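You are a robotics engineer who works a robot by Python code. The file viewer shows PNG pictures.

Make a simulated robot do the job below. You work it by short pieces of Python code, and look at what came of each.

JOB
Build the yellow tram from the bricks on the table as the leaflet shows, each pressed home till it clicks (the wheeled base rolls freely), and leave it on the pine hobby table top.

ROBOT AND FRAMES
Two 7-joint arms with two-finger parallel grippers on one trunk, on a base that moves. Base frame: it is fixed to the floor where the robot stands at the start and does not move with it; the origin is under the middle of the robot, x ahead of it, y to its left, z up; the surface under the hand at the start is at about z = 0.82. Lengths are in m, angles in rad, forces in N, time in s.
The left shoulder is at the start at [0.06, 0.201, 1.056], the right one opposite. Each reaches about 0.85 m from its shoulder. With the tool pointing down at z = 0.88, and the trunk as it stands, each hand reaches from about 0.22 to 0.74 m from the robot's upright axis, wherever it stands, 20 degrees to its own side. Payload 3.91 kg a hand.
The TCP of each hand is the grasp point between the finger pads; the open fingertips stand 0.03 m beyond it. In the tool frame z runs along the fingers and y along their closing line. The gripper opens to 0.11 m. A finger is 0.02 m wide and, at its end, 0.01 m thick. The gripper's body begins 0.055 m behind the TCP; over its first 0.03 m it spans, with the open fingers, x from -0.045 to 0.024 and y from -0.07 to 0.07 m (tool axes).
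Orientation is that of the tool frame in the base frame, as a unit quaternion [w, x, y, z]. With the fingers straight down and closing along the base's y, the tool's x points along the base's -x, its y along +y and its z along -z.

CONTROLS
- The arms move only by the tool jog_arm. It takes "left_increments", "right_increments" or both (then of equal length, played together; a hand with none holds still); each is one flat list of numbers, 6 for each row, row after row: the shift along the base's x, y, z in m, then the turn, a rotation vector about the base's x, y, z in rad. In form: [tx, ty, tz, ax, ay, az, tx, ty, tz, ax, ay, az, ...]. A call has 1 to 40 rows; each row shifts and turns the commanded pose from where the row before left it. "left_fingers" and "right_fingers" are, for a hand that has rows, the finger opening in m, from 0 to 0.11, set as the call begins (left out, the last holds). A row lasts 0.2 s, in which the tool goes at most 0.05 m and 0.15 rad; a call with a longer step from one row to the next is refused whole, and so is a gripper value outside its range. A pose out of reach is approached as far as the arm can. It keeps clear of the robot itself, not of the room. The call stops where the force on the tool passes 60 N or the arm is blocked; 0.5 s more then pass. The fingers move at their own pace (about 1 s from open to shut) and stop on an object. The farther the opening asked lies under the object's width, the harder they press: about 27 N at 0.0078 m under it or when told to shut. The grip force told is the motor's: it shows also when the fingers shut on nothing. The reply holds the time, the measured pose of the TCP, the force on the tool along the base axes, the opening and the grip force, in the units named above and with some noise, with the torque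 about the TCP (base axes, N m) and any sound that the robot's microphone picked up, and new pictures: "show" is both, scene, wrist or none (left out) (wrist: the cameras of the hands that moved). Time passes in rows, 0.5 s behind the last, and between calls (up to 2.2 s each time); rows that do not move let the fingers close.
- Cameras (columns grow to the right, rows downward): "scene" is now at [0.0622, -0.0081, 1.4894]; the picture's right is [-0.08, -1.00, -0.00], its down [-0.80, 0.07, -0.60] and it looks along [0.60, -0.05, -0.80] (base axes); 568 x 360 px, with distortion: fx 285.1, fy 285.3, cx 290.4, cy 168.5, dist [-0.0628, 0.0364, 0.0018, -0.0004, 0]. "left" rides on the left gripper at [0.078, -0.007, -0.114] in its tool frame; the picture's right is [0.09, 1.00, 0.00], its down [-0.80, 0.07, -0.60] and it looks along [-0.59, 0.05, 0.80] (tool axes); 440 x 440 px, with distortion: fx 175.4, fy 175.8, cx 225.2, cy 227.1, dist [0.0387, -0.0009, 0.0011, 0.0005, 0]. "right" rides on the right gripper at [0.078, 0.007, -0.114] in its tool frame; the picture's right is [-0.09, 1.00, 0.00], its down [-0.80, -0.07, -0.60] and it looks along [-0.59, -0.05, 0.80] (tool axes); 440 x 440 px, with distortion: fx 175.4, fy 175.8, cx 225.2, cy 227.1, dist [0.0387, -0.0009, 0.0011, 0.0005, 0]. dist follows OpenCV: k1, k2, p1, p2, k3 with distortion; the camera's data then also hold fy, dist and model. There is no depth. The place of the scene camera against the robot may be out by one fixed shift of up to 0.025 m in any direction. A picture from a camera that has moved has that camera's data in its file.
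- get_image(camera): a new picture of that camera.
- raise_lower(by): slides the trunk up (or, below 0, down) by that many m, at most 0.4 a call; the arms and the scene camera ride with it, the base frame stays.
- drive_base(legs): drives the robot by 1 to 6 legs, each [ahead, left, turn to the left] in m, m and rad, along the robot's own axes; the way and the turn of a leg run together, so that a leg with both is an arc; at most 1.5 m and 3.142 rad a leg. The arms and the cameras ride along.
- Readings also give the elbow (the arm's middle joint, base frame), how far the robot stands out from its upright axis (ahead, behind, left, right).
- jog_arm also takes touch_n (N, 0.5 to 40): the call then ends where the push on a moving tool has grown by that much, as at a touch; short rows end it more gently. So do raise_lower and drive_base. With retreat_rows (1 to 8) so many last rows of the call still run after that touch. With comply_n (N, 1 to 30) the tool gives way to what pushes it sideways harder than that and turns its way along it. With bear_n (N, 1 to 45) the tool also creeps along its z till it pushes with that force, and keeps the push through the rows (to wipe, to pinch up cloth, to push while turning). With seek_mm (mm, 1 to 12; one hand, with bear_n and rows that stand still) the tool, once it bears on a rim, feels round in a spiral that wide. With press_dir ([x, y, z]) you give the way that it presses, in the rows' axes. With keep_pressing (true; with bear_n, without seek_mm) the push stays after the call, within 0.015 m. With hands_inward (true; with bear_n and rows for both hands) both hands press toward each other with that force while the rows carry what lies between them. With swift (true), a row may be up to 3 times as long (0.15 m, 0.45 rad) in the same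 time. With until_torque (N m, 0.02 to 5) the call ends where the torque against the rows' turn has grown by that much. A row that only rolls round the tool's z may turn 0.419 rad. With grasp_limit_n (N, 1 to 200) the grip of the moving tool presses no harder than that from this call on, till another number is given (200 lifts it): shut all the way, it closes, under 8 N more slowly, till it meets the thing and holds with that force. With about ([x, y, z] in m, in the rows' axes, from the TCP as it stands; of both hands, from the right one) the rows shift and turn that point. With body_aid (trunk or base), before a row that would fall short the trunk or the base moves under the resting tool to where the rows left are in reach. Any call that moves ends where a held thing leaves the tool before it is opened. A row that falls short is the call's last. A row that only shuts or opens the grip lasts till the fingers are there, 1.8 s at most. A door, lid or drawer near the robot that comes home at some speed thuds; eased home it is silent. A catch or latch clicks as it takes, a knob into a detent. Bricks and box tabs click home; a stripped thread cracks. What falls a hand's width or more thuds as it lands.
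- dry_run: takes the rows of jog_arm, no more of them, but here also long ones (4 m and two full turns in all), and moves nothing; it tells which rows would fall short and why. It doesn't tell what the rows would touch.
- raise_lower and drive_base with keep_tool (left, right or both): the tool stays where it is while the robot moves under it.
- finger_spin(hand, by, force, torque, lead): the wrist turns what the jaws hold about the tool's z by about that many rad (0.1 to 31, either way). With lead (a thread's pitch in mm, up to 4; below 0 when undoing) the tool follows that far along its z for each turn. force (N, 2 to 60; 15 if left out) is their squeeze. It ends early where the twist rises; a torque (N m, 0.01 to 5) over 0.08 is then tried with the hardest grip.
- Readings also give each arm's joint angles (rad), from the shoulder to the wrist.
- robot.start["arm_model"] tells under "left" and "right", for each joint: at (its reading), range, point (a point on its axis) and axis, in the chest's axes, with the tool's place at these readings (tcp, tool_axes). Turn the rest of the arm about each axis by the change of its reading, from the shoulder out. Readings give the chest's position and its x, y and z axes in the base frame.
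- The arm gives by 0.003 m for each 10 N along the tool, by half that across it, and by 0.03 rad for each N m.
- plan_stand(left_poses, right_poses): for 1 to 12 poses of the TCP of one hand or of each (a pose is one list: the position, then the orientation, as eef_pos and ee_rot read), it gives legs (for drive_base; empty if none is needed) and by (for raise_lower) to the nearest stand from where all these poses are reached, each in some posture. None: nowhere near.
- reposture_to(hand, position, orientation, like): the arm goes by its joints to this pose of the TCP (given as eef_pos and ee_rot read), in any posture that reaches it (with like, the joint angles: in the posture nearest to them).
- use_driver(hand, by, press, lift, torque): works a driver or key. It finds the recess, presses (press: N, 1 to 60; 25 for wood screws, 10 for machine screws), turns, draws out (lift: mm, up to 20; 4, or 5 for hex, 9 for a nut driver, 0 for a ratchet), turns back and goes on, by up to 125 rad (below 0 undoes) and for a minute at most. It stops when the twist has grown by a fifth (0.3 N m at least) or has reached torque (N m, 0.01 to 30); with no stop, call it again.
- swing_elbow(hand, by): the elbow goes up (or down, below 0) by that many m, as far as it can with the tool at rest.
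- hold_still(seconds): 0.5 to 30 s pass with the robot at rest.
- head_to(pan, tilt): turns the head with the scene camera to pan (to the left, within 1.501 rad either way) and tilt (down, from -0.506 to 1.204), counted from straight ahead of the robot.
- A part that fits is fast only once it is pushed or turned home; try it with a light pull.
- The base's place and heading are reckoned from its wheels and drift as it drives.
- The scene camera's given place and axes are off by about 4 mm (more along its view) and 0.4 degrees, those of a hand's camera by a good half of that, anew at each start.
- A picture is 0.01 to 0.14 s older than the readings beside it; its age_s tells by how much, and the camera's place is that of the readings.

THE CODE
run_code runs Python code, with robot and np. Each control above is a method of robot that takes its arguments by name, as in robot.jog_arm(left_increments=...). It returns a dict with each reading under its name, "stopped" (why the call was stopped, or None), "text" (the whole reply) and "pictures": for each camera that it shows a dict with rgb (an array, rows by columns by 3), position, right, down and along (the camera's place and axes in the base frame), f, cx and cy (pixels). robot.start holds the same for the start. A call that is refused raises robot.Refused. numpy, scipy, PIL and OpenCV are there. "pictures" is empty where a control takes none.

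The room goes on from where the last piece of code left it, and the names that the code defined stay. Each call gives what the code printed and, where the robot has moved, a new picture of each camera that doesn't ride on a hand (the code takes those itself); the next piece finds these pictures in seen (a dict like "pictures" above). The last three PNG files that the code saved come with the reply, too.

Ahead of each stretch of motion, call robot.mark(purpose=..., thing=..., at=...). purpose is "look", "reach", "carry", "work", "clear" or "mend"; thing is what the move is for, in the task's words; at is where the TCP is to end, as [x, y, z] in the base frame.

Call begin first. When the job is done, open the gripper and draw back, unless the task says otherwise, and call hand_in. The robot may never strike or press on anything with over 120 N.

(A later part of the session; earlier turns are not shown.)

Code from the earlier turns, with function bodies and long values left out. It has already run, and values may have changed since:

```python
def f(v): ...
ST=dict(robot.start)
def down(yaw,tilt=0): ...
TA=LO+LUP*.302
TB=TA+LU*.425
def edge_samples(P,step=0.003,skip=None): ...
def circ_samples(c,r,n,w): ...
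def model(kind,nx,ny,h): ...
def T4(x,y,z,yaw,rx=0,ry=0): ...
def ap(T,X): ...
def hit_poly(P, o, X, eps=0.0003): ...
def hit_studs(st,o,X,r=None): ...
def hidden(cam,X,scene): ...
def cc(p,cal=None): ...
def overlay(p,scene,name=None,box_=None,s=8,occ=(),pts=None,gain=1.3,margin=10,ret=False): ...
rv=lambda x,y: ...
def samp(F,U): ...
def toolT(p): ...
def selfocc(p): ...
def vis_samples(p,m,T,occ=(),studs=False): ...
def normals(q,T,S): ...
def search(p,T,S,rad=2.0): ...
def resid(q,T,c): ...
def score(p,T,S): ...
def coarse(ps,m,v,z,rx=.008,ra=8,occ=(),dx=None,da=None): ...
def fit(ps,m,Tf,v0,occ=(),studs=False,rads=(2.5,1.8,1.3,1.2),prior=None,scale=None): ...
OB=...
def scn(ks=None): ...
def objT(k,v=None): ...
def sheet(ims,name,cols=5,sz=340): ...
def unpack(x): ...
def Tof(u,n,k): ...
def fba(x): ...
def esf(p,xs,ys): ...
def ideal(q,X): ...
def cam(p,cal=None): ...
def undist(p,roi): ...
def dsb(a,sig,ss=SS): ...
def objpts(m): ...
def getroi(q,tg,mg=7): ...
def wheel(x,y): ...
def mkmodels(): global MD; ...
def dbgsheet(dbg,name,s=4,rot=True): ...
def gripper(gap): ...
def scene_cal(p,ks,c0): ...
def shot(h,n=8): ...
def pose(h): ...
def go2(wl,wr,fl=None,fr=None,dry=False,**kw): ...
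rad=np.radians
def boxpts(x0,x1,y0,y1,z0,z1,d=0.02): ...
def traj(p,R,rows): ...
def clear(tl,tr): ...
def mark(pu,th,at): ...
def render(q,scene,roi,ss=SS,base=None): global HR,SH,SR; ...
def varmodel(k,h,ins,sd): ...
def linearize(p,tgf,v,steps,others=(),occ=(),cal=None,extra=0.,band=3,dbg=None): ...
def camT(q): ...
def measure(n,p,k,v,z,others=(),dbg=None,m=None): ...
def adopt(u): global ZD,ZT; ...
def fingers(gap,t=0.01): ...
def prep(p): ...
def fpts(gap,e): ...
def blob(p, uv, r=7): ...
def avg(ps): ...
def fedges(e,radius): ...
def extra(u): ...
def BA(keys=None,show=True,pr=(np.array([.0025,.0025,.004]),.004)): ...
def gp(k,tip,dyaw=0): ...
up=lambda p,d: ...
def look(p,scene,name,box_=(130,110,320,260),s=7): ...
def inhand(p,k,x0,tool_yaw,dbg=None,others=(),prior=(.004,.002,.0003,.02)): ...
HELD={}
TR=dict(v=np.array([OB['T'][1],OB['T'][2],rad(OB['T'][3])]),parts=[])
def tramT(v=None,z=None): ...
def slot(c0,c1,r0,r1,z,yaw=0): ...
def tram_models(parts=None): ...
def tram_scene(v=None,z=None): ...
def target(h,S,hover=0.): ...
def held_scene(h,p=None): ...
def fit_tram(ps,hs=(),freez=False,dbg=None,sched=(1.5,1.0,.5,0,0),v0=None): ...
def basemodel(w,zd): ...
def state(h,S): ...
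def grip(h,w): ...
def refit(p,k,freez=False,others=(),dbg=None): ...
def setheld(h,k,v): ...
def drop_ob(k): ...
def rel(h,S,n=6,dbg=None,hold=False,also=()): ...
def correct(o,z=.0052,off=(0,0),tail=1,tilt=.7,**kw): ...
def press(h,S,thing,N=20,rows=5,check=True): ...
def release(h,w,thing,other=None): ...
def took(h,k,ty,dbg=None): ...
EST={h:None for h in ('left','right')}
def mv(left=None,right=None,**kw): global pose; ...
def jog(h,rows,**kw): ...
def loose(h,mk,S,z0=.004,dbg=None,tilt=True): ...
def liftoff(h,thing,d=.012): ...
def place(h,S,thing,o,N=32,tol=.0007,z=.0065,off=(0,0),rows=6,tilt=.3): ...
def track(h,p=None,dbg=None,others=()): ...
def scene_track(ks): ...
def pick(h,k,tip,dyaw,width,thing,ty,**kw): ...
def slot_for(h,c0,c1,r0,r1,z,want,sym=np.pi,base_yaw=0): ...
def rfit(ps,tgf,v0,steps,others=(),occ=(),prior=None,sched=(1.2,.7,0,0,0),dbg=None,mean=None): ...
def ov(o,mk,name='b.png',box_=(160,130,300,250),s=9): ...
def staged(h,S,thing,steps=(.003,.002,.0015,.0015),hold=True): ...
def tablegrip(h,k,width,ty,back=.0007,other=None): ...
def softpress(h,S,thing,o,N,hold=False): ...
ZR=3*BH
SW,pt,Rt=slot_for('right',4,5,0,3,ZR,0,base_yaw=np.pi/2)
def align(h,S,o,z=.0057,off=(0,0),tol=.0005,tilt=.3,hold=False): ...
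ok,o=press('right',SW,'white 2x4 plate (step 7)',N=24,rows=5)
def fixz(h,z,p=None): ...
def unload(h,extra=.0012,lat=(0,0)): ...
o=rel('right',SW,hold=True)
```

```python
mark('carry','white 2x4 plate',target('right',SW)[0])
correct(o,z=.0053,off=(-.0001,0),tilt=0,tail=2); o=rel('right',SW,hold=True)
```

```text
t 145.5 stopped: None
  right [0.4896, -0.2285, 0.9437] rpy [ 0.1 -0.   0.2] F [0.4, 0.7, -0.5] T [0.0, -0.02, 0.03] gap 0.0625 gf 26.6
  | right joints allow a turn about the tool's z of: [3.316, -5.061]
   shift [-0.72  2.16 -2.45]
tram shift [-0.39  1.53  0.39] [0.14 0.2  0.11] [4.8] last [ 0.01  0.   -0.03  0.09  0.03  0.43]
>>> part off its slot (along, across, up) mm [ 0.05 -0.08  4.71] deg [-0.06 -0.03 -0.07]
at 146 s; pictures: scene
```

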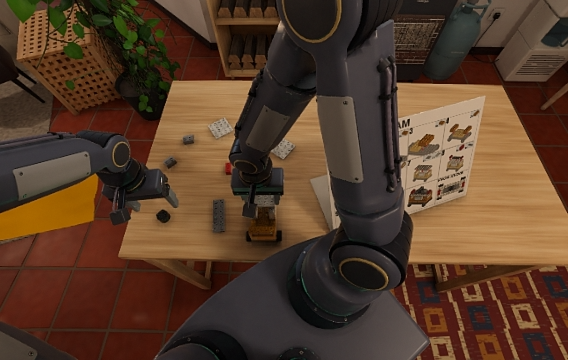

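```python
mark('work','white 2x4 plate',target('right',SW)[0])
r=jog('right',[[0]*6]*5,bear_n=24)
o=rel('right',SW,hold=True); ov(o,'p24',box_=(130,100,330,260),s=6)
```

```text
t 146.7 stopped: None
  right [0.4884, -0.2281, 0.9408] rpy [ 0.3 -0.3  0.2] F [-0.4, -2.5, 24.8] T [-0.05, -0.13, 0.05] gap 0.0625 gf 26.6
  | right joints allow a turn about the tool's z of: [3.316, -5.061]
  | heard: click
   shift [-0.05  0.51 -4.37]
tram shift [0.32 0.22 1.08] [-0.04  0.26  0.14] [5.0] last [-0.   -0.    0.   -0.    0.01  0.06]
>>> part off its slot (along, across, up) mm [ 0.08  0.09 -0.35] deg [ 0.04 -0.39  0.03]
at 147 s; pictures: scene, b.png
```

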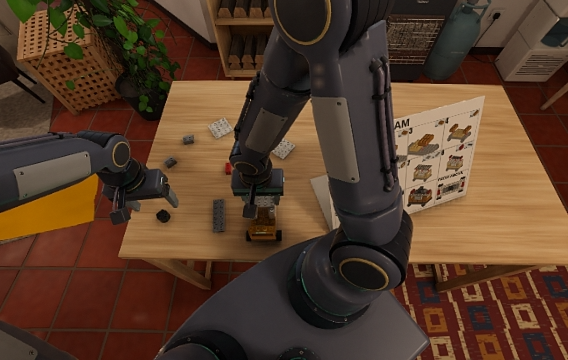

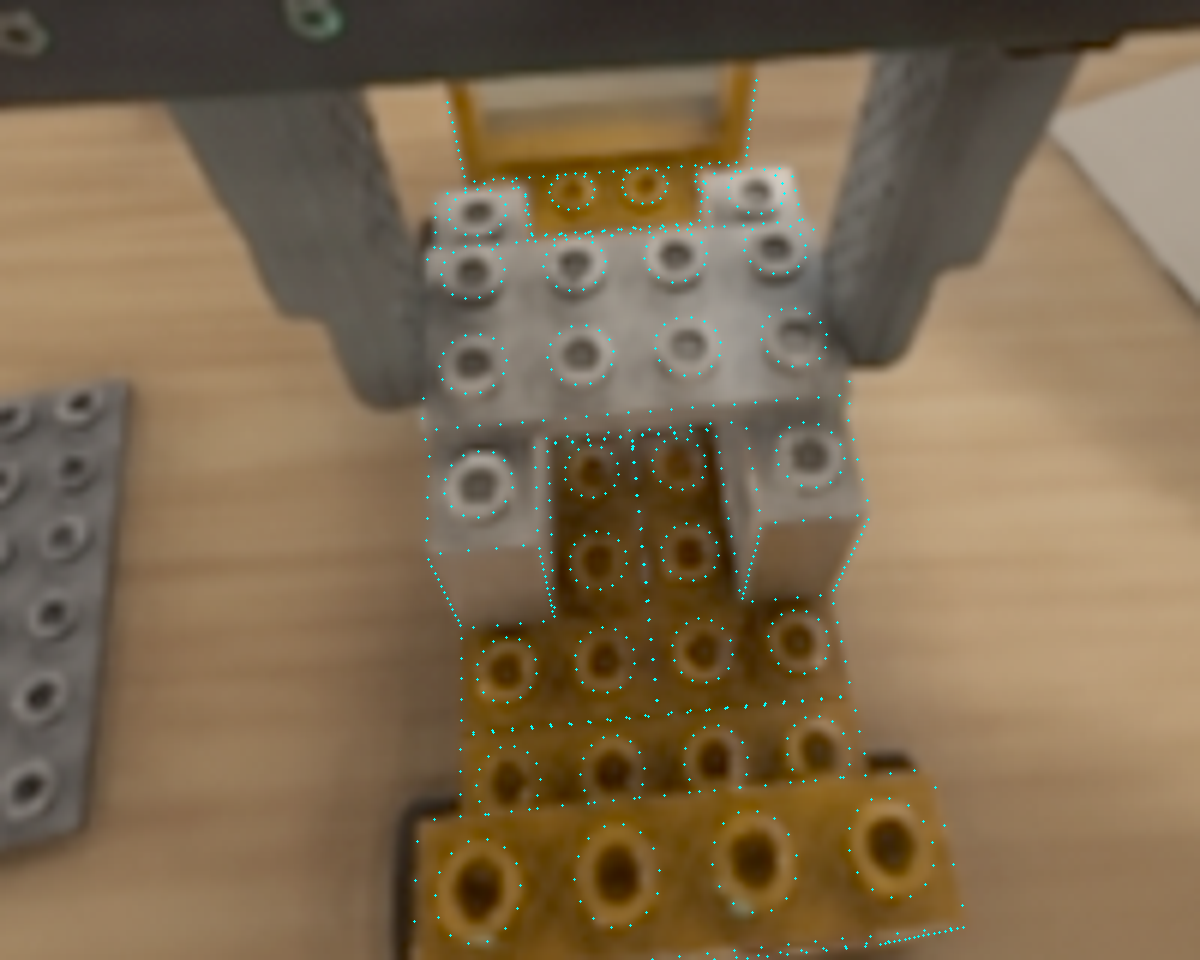

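```python
TR['parts'].append(('p24',SW)); HELD.pop('right')
print(OB)
EST['right']=None
p0=pose('right')[0]
for dy in (-90,0):
    g,R=gp('H',.005,dy)
    mv(right=[(up(p0,.04),None),((.60,-.245,.975),None),(up(g,.035),R)],dry=True)
print(TA,TB)
```

```text
{'A': ['b23', np.float64(0.845221235346086), np.float64(-0.1826281637881752), np.float64(-41.366498948063)], 'B': ['b24', np.float64(0.8720246318193362), np.float64(-0.2614839039284392), np.float64(-19.513761697151367)], 'D': ['b23', np.float64(0.8723336881822853), np.float64(-0.5099389146654629), np.float64(39.24199913286972)], 'E': ['b12', np.float64(0.7893944759560557), np.float64(-0.46498452435255583), np.float64(5.850086987416107)], 'F': ['b22', 0.781, -0.5544, np.float64(-14.274804690240519)], 'G': ['p44', np.float64(0.7932108816288433), np.float64(-0.06607840609615684), np.float64(33.98992102069187)], 'H': ['p44', np.float64(0.712304969825459), np.float64(-0.2728312494170645), np.float64(52.43217244556628)], 'I': ['win', np.float64(0.7382882147384703), np.float64(-0.18564212924350604), np.float64(-18.600523380057137)], 'J': ['win', np.float64(0.6430080795735318), np.float64(-0.17109824599900347), np.float64(7.237760526511407)], 'K': ['win', np.float64(0.6140516763936834), np.float64(-0.24864829577569855), np.float64(62.0762335446024)], 'L': ['b23', np.float64(0.642063491087861), np.float64(-0.057677942910911675), np.float64(4.5293727798847225)], 'M': ['b12', np.float64(0.6331506866416903), np.float64(-0.1126631534067569), np.float64(5.3766590052815495)], 'N': ['slope', np.float64(0.7445059517901966), np.float64(0.024591379177384128), np.float64(14.577922591837872)], 'O': ['slope', np.float64(0.6612675727553794), np.float64(0.0693416265015343), np.float64(43.75628931039585)], 'P': ['b24', np.float64(0.5738244250286174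), np.float64(0.03909606752356797), np.float64(69.05911373887689)], 'Q': ['round', np.float64(0.48388916698392476), np.float64(0.05253732400659069), np.float64(-7.633784203118306)], 'R': ['win', np.float64(0.4161752307985494), np.float64(0.0959360377459307), np.float64(75.5624919308264)], 'S': ['p26', np.float64(0.48567311260210577), np.float64(-0.09790654291569909), np.float64(6.660901361161387)], 'W': ['p24', 0.7775, -0.6361, np.float64(85.00322977926187)], 'T': ['base', np.float64(0.49023516979367066), np.float64(-0.22655357681400382), np.float64(0.6088050981933322)]}
rows 10 leaflet 0.044 hands 0.077 
rows 12 leaflet 0.044 hands 0.077 
[ 0.56523794 -0.37235858  1.07993322] [ 0.69363506 -0.77749952  1.07993322]
at 147 s; pictures: scene
```

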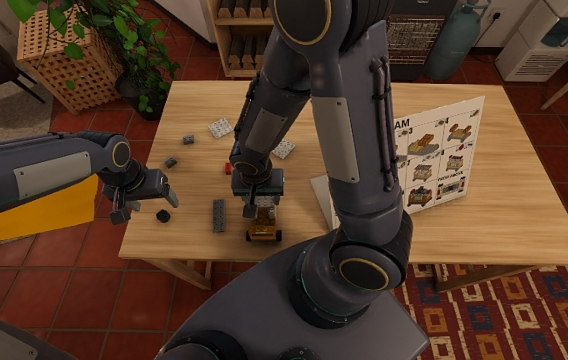

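```python
release('right',.078,'white 2x4 plate'); EST['right']=None
p0=pose('right')[0]
g,R=gp('H',.005,-90); mark('reach','white 4x4 plate',g)
mv(right=[(up(p0,.035),None),((.60,-.243,.975),down(rad(-18))),(up(g,.03),R)],fr=.085,tail=1)
p=shot('right'); refit(p,'H'); refit(p,'H',freez=True); look(p,scn('H'),'b.png')
```

```text
t 147.4 stopped: None
  right [0.4896, -0.2272, 0.94] rpy [ 0.1 -0.2  0.6] F [-0.2, -0.6, 0.2] T [0.01, 0.05, 0.02] gap 0.0777 gf 0.0
  | right joints allow a turn about the tool's z of: [3.316, -5.061]
rows 9 leaflet 0.048 hands 0.077 
t 149.9 stopped: None
  right [0.7112, -0.2725, 0.8825] rpy [ -0.4   0.1 -37.3] F [0.6, -0.1, -0.4] T [0.0, 0.01, 0.01] gap 0.0846 gf 0.0
  | right joints allow a turn about the tool's z of: [2.793, -4.887]
    right at [ 0.7115 -0.2743  0.8845] err mm [-0.8 -1.5  0.2] [-0.17  0.21  0.11] elbow [0.5731, -0.3546, 1.3564] q [0.047, 0.822, -0.319, 1.721, -0.209, 0.546, 1.187]
    arm-leaflet 0.157
    right reads off by mm [-0.8 -1.5  0.2] deg [-0.17  0.21  0.11]
H [ 0.7133 -0.2726] 52.52 [] moved [0.95 0.23] [6.8]
H [ 0.7128 -0.2722] 52.51 [0.8211] moved [-0.49  0.45] [6.1]
at 150 s; pictures: scene, b.png
```

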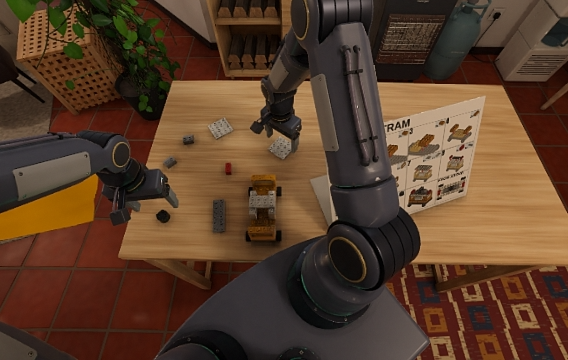

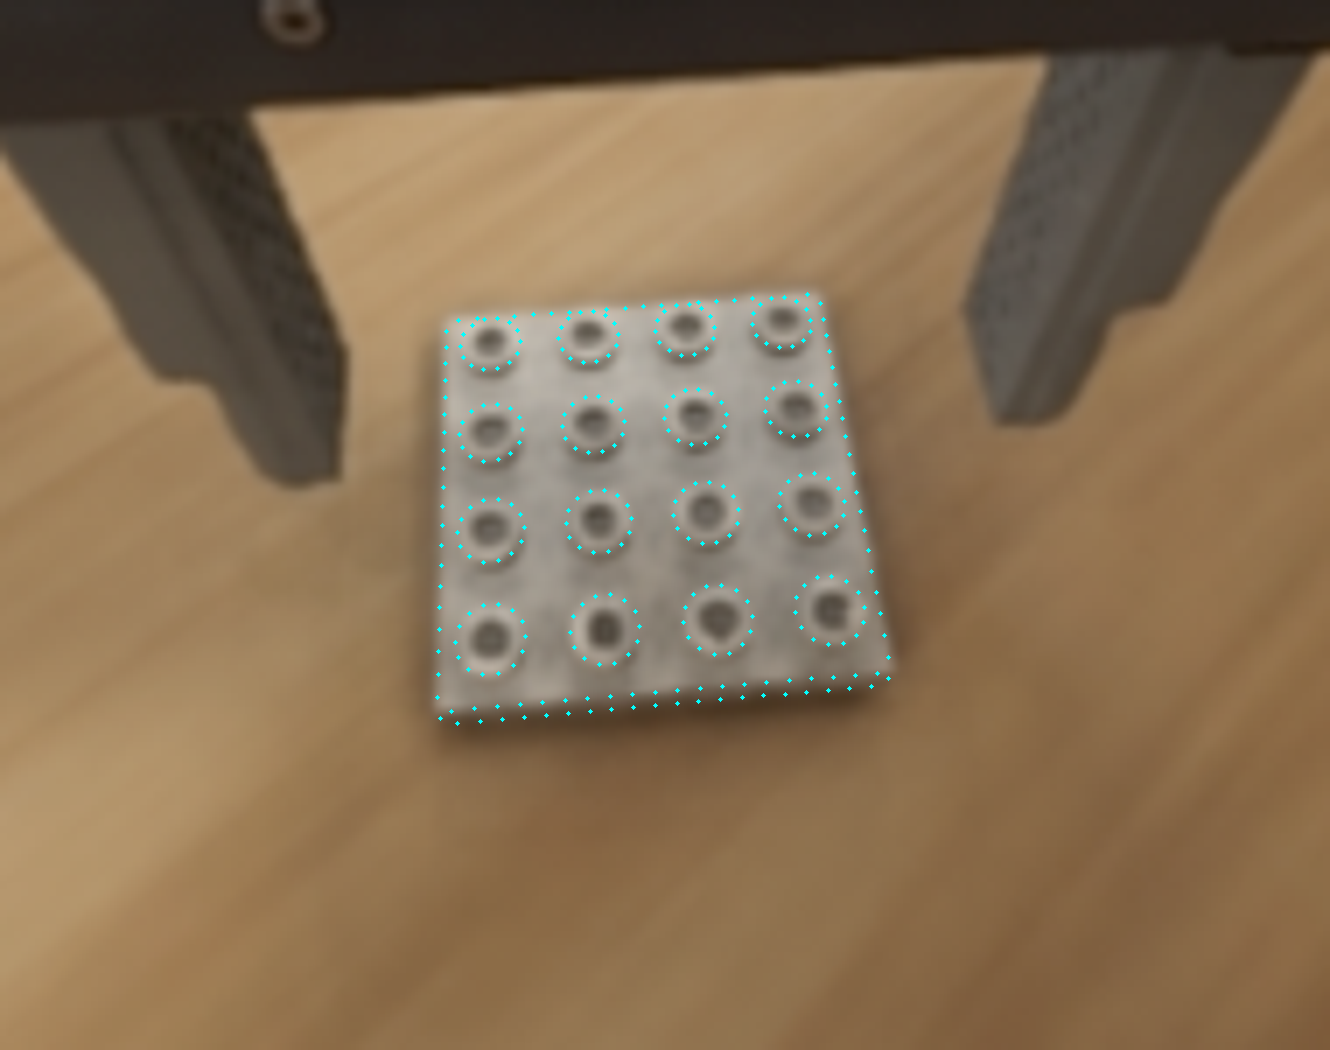

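```python
print(type(MD['base']))
m=MD['base']
try:
    for k,v in (m.items() if isinstance(m,dict) else enumerate(m)): print(k, getattr(v,'shape',v) if not isinstance(v,list) else v[:8])
except Exception as e: print(e)
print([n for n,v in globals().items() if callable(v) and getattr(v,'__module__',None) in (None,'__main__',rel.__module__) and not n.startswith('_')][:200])
```

```text
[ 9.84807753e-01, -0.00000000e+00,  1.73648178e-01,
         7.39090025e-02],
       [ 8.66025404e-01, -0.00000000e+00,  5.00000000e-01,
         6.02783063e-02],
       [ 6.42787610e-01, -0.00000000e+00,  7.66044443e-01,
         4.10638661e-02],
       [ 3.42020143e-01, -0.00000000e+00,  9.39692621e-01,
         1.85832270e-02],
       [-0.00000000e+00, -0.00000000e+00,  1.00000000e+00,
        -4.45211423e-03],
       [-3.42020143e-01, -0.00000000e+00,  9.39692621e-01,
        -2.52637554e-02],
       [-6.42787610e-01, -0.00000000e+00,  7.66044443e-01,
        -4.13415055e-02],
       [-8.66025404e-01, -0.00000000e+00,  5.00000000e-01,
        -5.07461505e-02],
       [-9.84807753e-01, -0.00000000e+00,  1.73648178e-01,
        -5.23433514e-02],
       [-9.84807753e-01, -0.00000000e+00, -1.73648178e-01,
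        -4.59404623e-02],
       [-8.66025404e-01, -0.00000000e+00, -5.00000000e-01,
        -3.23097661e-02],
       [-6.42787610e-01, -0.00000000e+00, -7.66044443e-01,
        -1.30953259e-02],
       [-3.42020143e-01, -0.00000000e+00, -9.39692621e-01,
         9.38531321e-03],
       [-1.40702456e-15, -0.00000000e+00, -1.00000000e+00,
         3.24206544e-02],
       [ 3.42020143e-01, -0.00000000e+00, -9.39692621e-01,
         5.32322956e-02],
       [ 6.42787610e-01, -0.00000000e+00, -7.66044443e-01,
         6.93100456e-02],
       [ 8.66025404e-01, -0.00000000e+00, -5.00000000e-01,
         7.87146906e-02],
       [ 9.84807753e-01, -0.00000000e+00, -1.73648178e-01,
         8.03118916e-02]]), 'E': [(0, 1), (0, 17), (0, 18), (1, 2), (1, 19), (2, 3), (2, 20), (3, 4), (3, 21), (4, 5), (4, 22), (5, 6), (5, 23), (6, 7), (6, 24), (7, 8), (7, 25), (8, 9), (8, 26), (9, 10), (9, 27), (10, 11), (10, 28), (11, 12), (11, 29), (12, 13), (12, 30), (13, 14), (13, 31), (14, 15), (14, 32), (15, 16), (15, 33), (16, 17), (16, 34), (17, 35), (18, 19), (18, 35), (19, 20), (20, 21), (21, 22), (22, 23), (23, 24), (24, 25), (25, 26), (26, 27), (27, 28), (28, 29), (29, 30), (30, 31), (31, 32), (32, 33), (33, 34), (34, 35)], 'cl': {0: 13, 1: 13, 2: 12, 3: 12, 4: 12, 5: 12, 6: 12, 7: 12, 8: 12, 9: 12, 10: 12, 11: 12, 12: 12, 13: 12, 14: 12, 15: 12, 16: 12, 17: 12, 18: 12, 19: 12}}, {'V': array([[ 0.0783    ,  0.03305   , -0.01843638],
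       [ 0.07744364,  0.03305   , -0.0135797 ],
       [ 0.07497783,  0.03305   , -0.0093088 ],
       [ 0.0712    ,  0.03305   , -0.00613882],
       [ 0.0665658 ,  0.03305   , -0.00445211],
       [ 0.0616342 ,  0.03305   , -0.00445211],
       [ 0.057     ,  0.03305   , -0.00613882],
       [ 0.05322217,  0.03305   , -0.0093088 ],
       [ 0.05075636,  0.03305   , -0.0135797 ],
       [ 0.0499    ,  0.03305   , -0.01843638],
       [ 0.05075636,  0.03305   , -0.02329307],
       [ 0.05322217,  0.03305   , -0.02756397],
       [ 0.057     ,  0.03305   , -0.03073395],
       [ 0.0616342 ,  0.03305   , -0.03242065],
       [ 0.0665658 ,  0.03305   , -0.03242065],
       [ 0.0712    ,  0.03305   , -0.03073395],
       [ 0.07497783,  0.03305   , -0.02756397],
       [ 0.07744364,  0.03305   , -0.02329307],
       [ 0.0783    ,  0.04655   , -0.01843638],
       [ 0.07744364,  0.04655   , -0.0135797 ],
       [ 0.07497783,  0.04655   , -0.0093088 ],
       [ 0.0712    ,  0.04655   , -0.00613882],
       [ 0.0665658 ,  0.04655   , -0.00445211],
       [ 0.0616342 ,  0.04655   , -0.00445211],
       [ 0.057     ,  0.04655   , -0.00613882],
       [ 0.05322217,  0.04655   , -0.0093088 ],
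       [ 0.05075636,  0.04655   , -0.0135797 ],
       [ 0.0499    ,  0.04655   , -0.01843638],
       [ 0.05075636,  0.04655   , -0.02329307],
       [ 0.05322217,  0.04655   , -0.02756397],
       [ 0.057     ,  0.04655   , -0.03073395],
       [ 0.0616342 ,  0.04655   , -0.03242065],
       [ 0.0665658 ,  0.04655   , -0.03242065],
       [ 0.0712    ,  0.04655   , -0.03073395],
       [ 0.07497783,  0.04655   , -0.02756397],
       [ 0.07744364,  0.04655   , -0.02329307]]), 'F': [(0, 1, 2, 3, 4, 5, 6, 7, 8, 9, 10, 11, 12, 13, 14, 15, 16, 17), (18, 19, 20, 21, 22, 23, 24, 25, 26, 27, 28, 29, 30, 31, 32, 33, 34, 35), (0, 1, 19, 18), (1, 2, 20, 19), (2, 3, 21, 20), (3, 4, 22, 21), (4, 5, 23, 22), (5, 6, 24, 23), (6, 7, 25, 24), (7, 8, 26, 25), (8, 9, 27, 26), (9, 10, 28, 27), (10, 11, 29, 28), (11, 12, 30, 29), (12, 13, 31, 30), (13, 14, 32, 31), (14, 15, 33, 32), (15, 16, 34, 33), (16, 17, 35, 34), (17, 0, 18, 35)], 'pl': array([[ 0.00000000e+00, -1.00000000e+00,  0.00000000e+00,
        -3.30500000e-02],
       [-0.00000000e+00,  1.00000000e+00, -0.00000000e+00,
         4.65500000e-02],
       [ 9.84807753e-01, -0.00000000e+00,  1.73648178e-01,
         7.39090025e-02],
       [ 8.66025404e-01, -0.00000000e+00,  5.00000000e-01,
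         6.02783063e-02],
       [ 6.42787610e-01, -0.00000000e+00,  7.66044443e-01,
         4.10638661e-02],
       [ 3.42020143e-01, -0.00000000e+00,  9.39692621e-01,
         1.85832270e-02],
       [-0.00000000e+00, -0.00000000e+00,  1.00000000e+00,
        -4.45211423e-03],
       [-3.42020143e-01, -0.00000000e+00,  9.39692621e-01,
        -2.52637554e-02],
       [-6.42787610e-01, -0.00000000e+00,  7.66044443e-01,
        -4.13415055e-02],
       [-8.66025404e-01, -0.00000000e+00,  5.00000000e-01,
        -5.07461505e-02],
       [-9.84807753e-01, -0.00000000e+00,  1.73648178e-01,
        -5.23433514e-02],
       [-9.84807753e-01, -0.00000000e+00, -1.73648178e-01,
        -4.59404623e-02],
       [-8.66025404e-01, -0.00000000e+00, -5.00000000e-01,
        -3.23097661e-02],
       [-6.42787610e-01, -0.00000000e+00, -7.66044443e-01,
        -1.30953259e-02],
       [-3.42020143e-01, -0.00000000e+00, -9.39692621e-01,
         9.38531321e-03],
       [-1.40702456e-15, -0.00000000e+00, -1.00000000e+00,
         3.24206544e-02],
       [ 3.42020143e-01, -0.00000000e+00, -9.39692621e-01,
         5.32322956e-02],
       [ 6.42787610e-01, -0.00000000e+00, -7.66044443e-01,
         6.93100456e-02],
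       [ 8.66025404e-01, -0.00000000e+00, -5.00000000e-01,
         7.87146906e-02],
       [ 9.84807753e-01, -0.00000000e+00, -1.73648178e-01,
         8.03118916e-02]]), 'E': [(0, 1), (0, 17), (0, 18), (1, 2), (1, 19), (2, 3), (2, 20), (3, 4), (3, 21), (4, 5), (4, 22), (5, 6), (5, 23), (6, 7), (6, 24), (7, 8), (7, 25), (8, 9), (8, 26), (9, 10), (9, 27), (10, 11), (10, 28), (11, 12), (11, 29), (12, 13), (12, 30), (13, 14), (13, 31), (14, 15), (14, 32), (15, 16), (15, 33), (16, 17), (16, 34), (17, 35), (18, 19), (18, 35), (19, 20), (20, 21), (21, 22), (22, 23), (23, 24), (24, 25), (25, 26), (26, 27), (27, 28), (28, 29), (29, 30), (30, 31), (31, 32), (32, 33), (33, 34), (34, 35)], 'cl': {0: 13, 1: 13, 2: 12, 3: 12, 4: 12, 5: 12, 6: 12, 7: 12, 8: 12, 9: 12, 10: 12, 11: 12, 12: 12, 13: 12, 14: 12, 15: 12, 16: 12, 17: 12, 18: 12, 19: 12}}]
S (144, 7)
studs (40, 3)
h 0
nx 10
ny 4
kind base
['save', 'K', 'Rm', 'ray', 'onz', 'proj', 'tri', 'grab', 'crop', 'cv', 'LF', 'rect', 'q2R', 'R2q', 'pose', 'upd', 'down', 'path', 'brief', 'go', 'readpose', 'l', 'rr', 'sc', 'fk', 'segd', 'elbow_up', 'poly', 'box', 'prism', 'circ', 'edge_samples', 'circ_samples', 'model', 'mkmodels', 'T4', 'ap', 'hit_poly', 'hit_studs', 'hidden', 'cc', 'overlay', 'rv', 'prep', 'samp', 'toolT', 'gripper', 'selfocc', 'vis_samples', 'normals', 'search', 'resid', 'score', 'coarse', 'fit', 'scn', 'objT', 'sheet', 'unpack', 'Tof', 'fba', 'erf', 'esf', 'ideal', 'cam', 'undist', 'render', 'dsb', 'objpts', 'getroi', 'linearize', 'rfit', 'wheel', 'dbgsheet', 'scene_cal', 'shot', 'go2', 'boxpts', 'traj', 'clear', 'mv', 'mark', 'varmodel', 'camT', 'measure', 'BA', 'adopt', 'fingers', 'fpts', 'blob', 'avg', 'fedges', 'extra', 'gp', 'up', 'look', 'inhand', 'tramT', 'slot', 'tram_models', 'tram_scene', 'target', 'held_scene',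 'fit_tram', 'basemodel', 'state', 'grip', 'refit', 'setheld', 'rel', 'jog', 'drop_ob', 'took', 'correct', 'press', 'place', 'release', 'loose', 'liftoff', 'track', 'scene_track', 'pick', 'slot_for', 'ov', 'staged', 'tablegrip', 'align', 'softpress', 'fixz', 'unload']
at 150 s; pictures: none, as the robot has not moved
```

```python
g,R=gp('H',.005,-90); g=g-R.apply([.005,0,0])
mv(right=[(g,R)],vmax=.03,fr=.078)
p=tablegrip('right','H',.064,np.pi/2)
print(HELD['right'][1])
fixz('right',.0321,p); print(HELD['right'][1]); look(p,held_scene('right',p),'b.png')
```

```text
rows 2 leaflet 0.076 hands 0.188 
t 150.9 stopped: None
  right [0.7184, -0.2754, 0.8533] rpy [ -0.4   0.1 -37.7] F [-0.5, -0.3, -0.3] T [-0.02, 0.02, -0.04] gap 0.0782 gf 0.0
  | right joints allow a turn about the tool's z of: [2.793, -4.887]
    right at [ 0.712  -0.2734  0.8844] err mm [-5.2  2.2 30.1] [-0.07  0.08 -0.05] elbow [0.5868, -0.3494, 1.3354] q [0.087, 0.901, -0.312, 1.679, -0.201, 0.503, 1.173]
    arm-leaflet 0.150
    right reads off by mm [ 2.5 -2.5  0.1] deg [-0.23  0.34 -0.32]
t 152.0 stopped: stopped in row 3 (right hand): the force on the tool changed by as much as was asked; the commanded pose now lies on the row's line, as far along as the tool got
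  right [0.7187, -0.2756, 0.8499] rpy [ -0.4   0.1 -37.7] F [0.1, 0.0, 0.5] T [-0.01, 0.02, 0.03] gap 0.0782 gf 0.2
  | right joints allow a turn about the tool's z of: [2.793, -4.887]
  | stopped in row 3 (right hand): the force on the tool changed by as much as was asked; the commanded pose now lies on the row's line, as far along as the tool got
   shift [-1.65  1.73 -1.4 ]
tip z 0.8230886949147418
t 152.7 stopped: None
  left [0.4614, 0.0177, 0.9847] rpy [0.1 0.1 5.8] F [0.5, -0.5, 0.0] T [0.0, 0.03, 0.0] gap 0.0797 gf 0.0
  right [0.7167, -0.2749, 0.8507] rpy [ -0.4   0.1 -37.7] F [-0.2, -0.4, 0.6] T [0.0, -0.01, 0.0] gap 0.0627 gf 26.9
  | right joints allow a turn about the tool's z of: [2.793, -4.887]
expected [ 5.7  1.3 32.1]
in hand H [ 5.43 -0.   30.85] 89.92 sd [0.05 0.02 0.09] [7.0]
[ 5.43295307e-03 -1.34566169e-06  3.08451151e-02  1.56941333e+00]
in hand H [ 4.87 -0.05 32.  ] 89.95 sd [0.03 0.02 0.05] [7.3]
[ 4.86967643e-03 -5.41944109e-05  3.19989791e-02  1.56989722e+00]
at 153 s; pictures: scene, b.png
```

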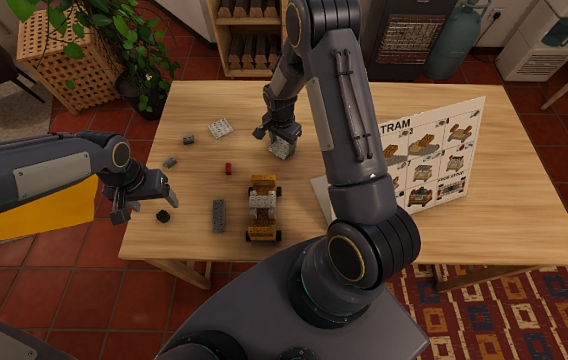

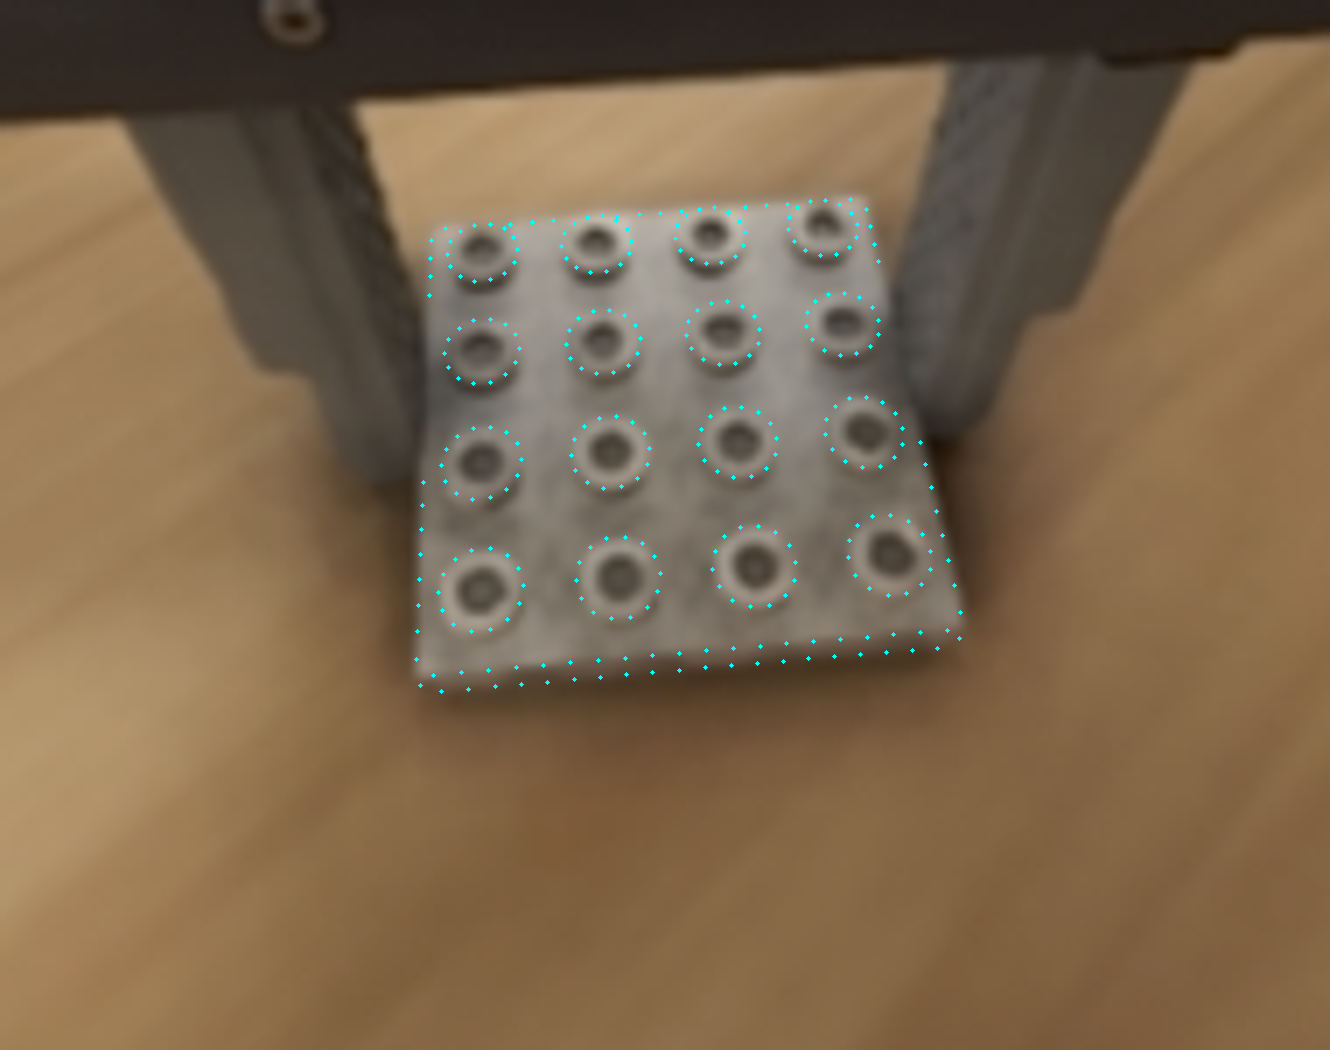

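```python
SH,pt,Rt=slot_for('right',6,9,0,3,ZR,0,sym=np.pi/2); print(pt)
mark('carry','white 4x4 plate',pt); EST['right']=None
p0=pose('right')[0]
mv(right=[(up(p0,.03),None),((.665,-.255,.955),down(rad(-22))),((.59,-.233,.968),Rt),(pt+[.004,0,.013],Rt)],tail=2)
o=rel('right',SH,hold=True); ov(o,'p44',box_=(130,100,330,290),s=6)
```

```text
[ 0.54171324 -0.22734332  0.94109898]
rows 8 leaflet 0.053 hands 0.082 
t 154.9 stopped: None
  right [0.5466, -0.2274, 0.9518] rpy [-0.1 -0.1  0.6] F [0.7, 0.4, 0.5] T [0.01, 0.03, -0.03] gap 0.0627 gf 26.6
  | right joints allow a turn about the tool's z of: [3.316, -4.712]
    right at [ 0.5472 -0.2282  0.9529] err mm [ 1.5 -0.8 -1.2] [ 0.1   0.01 -0.08] elbow [0.4814, -0.3596, 1.4319] q [-0.342, 0.565, -0.276, 2.182, -0.443, 0.49, 1.114]
    arm-leaflet 0.167
    right reads off by mm [ 1.5 -0.8 -1.2] deg [ 0.1   0.01 -0.08]
Traceback (most recent call last):
  File "code66", line 9, in rfit
    o=linearize(p,tgf,v,steps*(1+ex),others,occ,extra=ex,dbg=db)
  File "code26", line 4, in linearize
    q=cam(p,cal); tg=tgf(v); roi=getroi(q,tg)
                                 ~~~~~~^^^^^^
  File "code22", line 71, in getroi
    U=np.vstack([ideal(q,ap(T,objpts(m)))[0] for m,T in tg])
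                              ~~~~~~^^^
  File "code22", line 69, in objpts
    def objpts(m): return np.vstack([P['V'] for P in m['parts']]+([m['studs']+[0,0,SH]] if len(m['studs']) else []))
                                                                   ~~~~~~~~~~^~~~~~~~~
ValueError: setting an array element with a sequence. The requested array has an inhomogeneous shape after 1 dimensions. The detected shape was (3,) + inhomogeneous part.
at 155 s; pictures: scene
```

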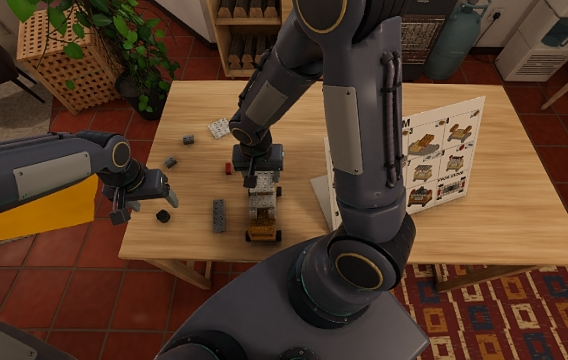

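```python
SL_H=SH
import re
SH=0.0045
o=rel('right',SL_H,hold=True); ov(o,'p44',box_=(130,100,330,290),s=6)
```

```text
tram shift [ 1.   -0.21 -0.06] [0.22 0.32 0.26] [5.5] last [ 0.02  0.01  0.06  0.1   0.08 -0.39]
>>> part off its slot (along, across, up) mm [ 4.44 -0.56 11.86] deg [-0.22 -0.24 -0.3 ]
at 155 s; pictures: b.png
```

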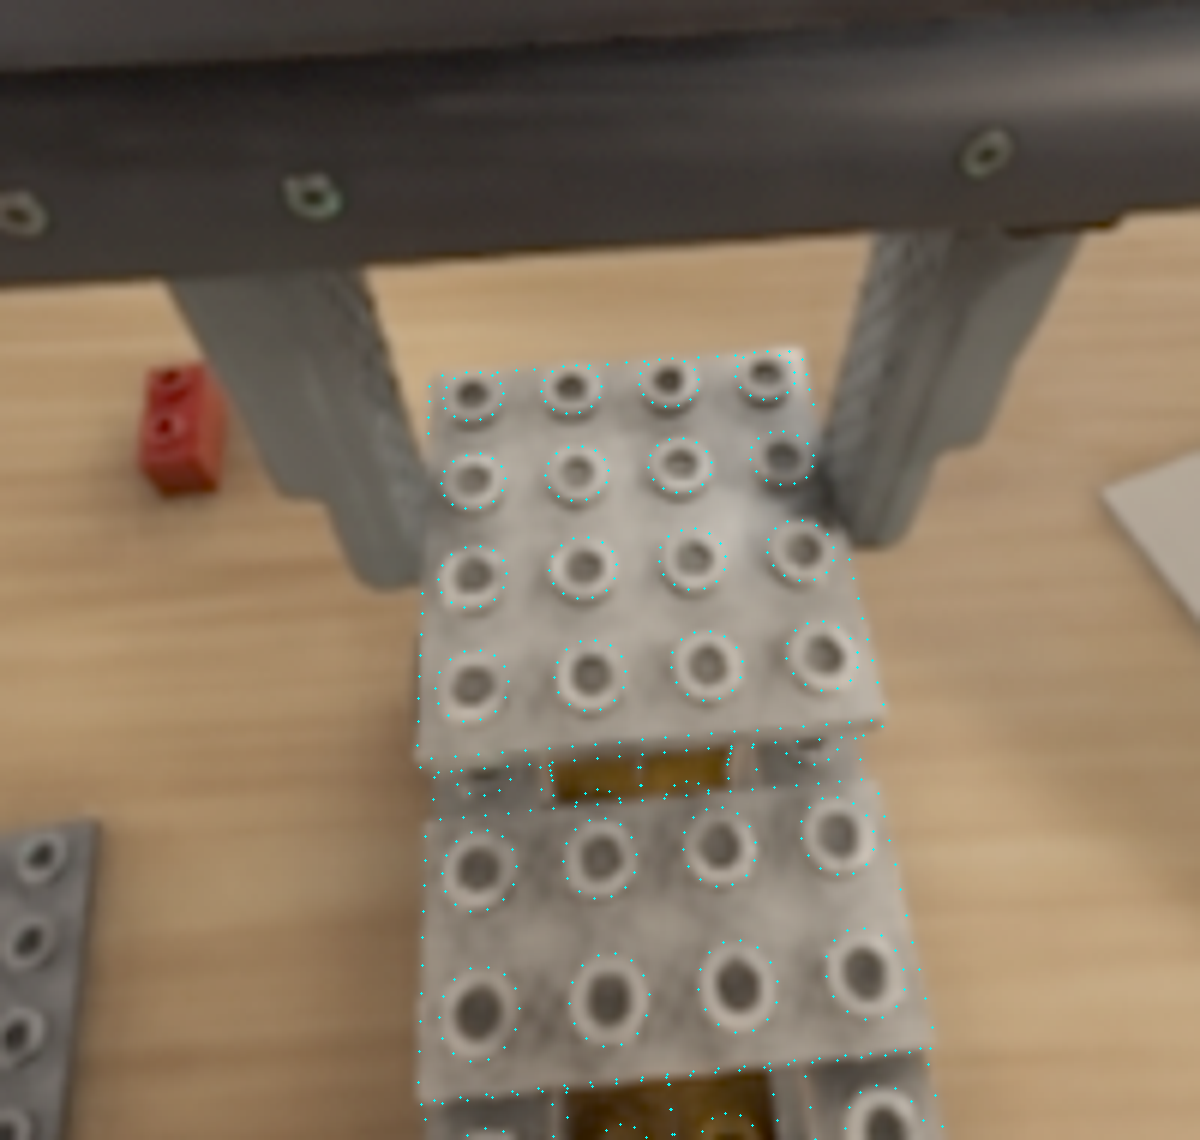

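```python
def slide_in(o,z=.0054,over=-.0005,tail=2,tilt=.3,across=0.):
    a=-o['a']*[tilt,tilt,1]; tcp=toolT(o['p'])[:3,3]; b=o['B'][:3,3]
    d=-o['e']+o['W'][:3,:3]@[over,across,z]+np.cross(a,tcp-b)
    ax=o['W'][:3,0]; al=ax*(d@ax); rest=d-al
    rows=[np.r_[rest*.7+al*.3,a*.7],np.r_[rest*.3+al*.25,a*.3],np.r_[al*.45,0,0,0]]
    return jog(o['h'],rows+[[0]*6]*tail)
slide_in(o); o=rel('right',SL_H,hold=True); ov(o,'p44',box_=(130,100,330,290),s=6)
```

```text
t 155.9 stopped: None
  right [0.542, -0.2251, 0.9471] rpy [-0.1  0.1  1. ] F [0.9, 0.4, 0.2] T [0.01, 0.0, -0.01] gap 0.0627 gf 27.4
  | right joints allow a turn about the tool's z of: [3.316, -4.712]
   shift [-4.73  2.18 -3.22]
tram shift [0.08 0.28 1.03] [-0.01  0.17  0.17] [5.4] last [-0.01  0.01  0.07  0.01  0.   -0.07]
>>> part off its slot (along, across, up) mm [-0.11  0.93  7.53] deg [-0.17 -0.06  0.28]
at 156 s; pictures: scene, b.png
```

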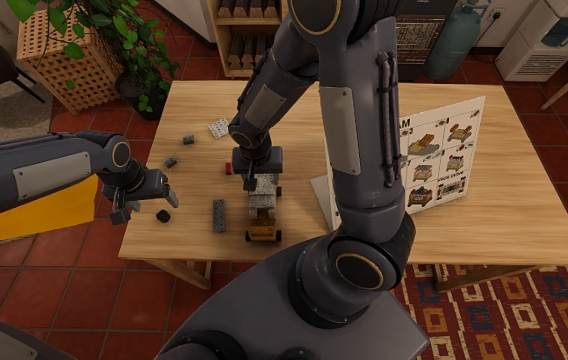

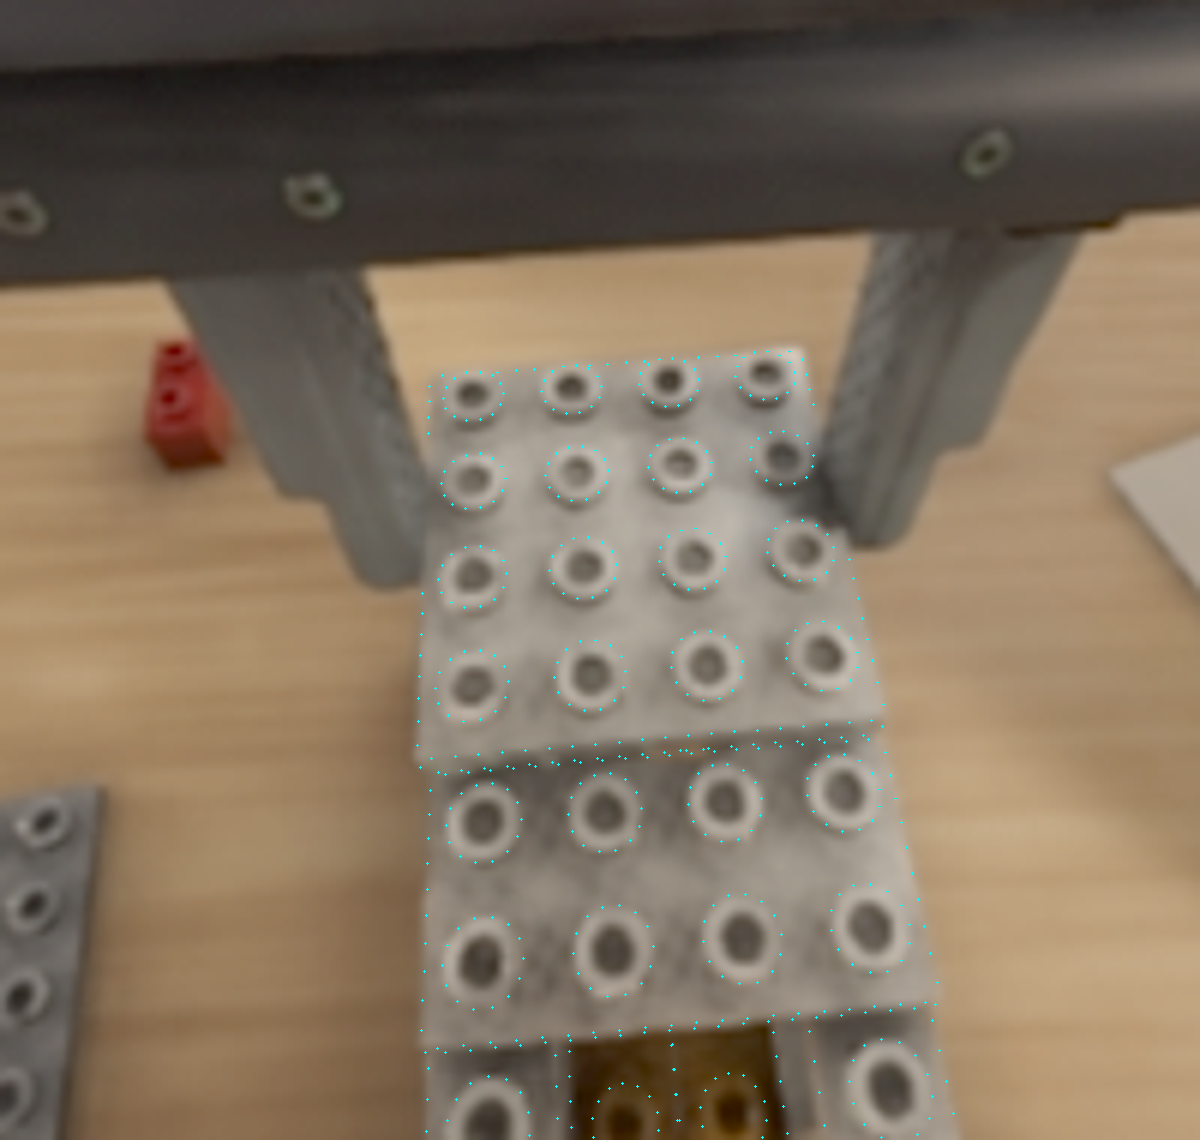

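```python
correct(o,z=.0056,off=(.0003,.0001),tilt=0,tail=2); o=rel('right',SL_H,hold=True)
```

```text
t 156.6 stopped: None
  right [0.5422, -0.2252, 0.9462] rpy [-0.1  0.1  1. ] F [-1.1, -0.2, -0.7] T [0.01, 0.02, 0.0] gap 0.0627 gf 27.4
  | right joints allow a turn about the tool's z of: [3.316, -4.712]
   shift [ 1.   -0.32 -2.52]
tram shift [0.62 0.16 0.51] [-0.03  0.17  0.12] [5.0] last [ 0.   -0.01  0.04 -0.19 -0.12 -0.03]
>>> part off its slot (along, across, up) mm [0.47 0.24 5.53] deg [-0.26 -0.06  0.2 ]
at 157 s; pictures: scene
```

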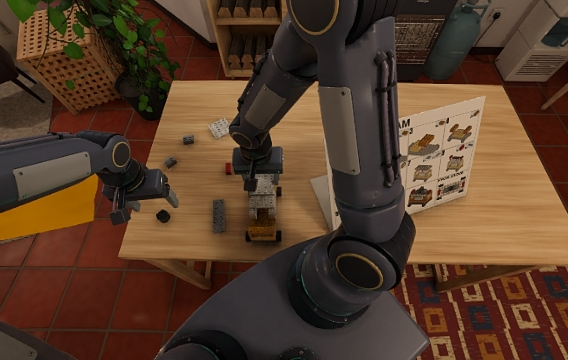

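```python
jog('right',[[-.0007,-.0001,-.0003,0,0,0],[0]*6]); o=rel('right',SL_H,hold=True)
if np.linalg.norm(o['e'][:2])<.00045:
    mark('work','white 4x4 plate',target('right',SL_H)[0])
    r=jog('right',[[0]*6]*5,bear_n=24)
    o=rel('right',SL_H,hold=True)
ov(o,'p44',box_=(130,100,330,290),s=6)
```

```text
t 157.1 stopped: None
  right [0.5422, -0.2251, 0.9463] rpy [-0.1  0.1  1. ] F [0.4, 1.0, -0.3] T [-0.03, 0.05, -0.01] gap 0.0627 gf 26.8
  | right joints allow a turn about the tool's z of: [3.316, -4.712]
   shift [-0.09  0.03  0.11]
tram shift [ 0.04 -0.22  0.59] [-0.01  0.18  0.08] [5.0] last [-0.01  0.01  0.12  0.1   0.16 -0.26]
>>> part off its slot (along, across, up) mm [0.47 0.32 5.56] deg [-0.25 -0.03  0.23]
at 157 s; pictures: scene, b.png
```

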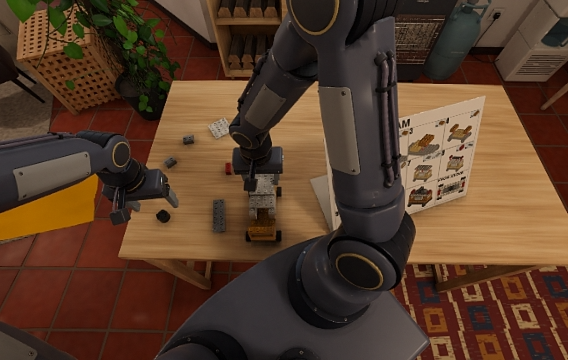

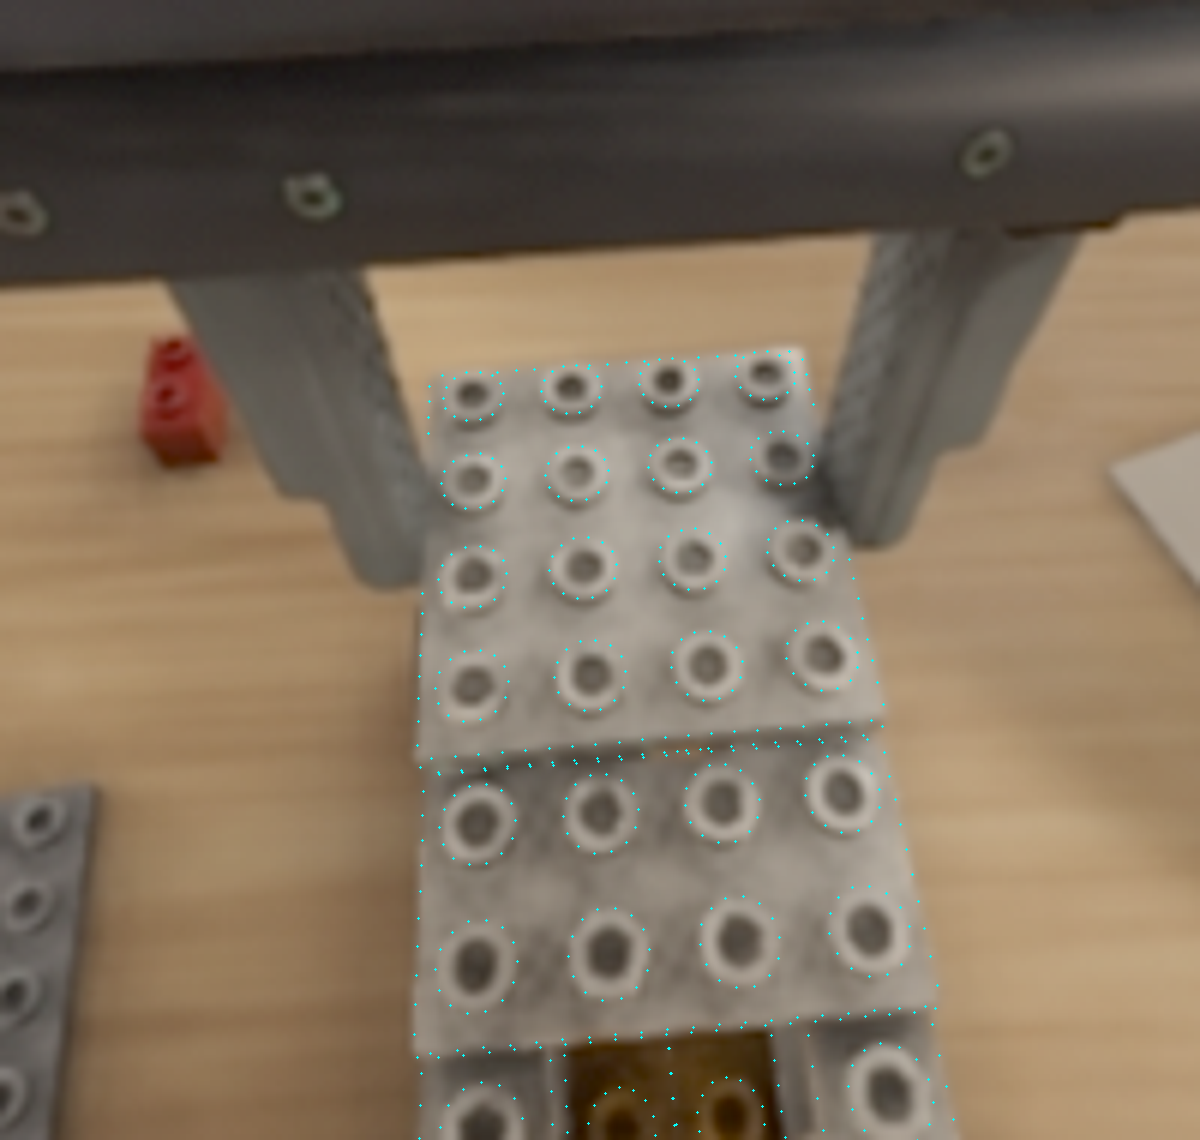

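```python
jog('right',[[-.0008,-.0002,-.0002,0,0,0],[0]*6]); o=rel('right',SL_H,hold=True)
if np.linalg.norm(o['e'][:2])<.0005:
    mark('work','white 4x4 plate',target('right',SL_H)[0])
    r=jog('right',[[0]*6]*5,bear_n=24)
    o=rel('right',SL_H,hold=True)
ov(o,'p44',box_=(130,100,330,290),s=6)
```

```text
t 157.8 stopped: None
  right [0.5411, -0.2251, 0.9456] rpy [-0.1  0.1  1. ] F [0.5, -0.7, 0.3] T [0.01, 0.01, 0.0] gap 0.0627 gf 27.1
  | right joints allow a turn about the tool's z of: [3.316, -4.712]
   shift [-1.3  -0.27 -0.78]
tram shift [-0.99  0.15  0.48] [0.01 0.22 0.04] [5.3] last [-0.    0.02  0.01  0.24  0.07  0.37]
>>> part off its slot (along, across, up) mm [ 0.21 -0.23  4.89] deg [-0.2   0.06  0.25]
t 159.0 stopped: None
  right [0.5405, -0.226, 0.9395] rpy [-0.1  0.   0.8] F [0.3, -1.5, 24.6] T [-0.32, 0.1, 0.0] gap 0.0627 gf 26.8
  | right joints allow a turn about the tool's z of: [3.316, -4.712]
  | heard: click
   shift [-1.57  0.41 -5.32]
tram shift [-1.54 -0.15  0.71] [ 0.26  0.08 -0.11] [5.1] last [-0.01 -0.    0.01 -0.02  0.    0.61]
>>> part off its slot (along, across, up) mm [ 0.19  0.02 -0.66] deg [-0.22  0.09 -0.18]
at 159 s; pictures: scene, b.png
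```

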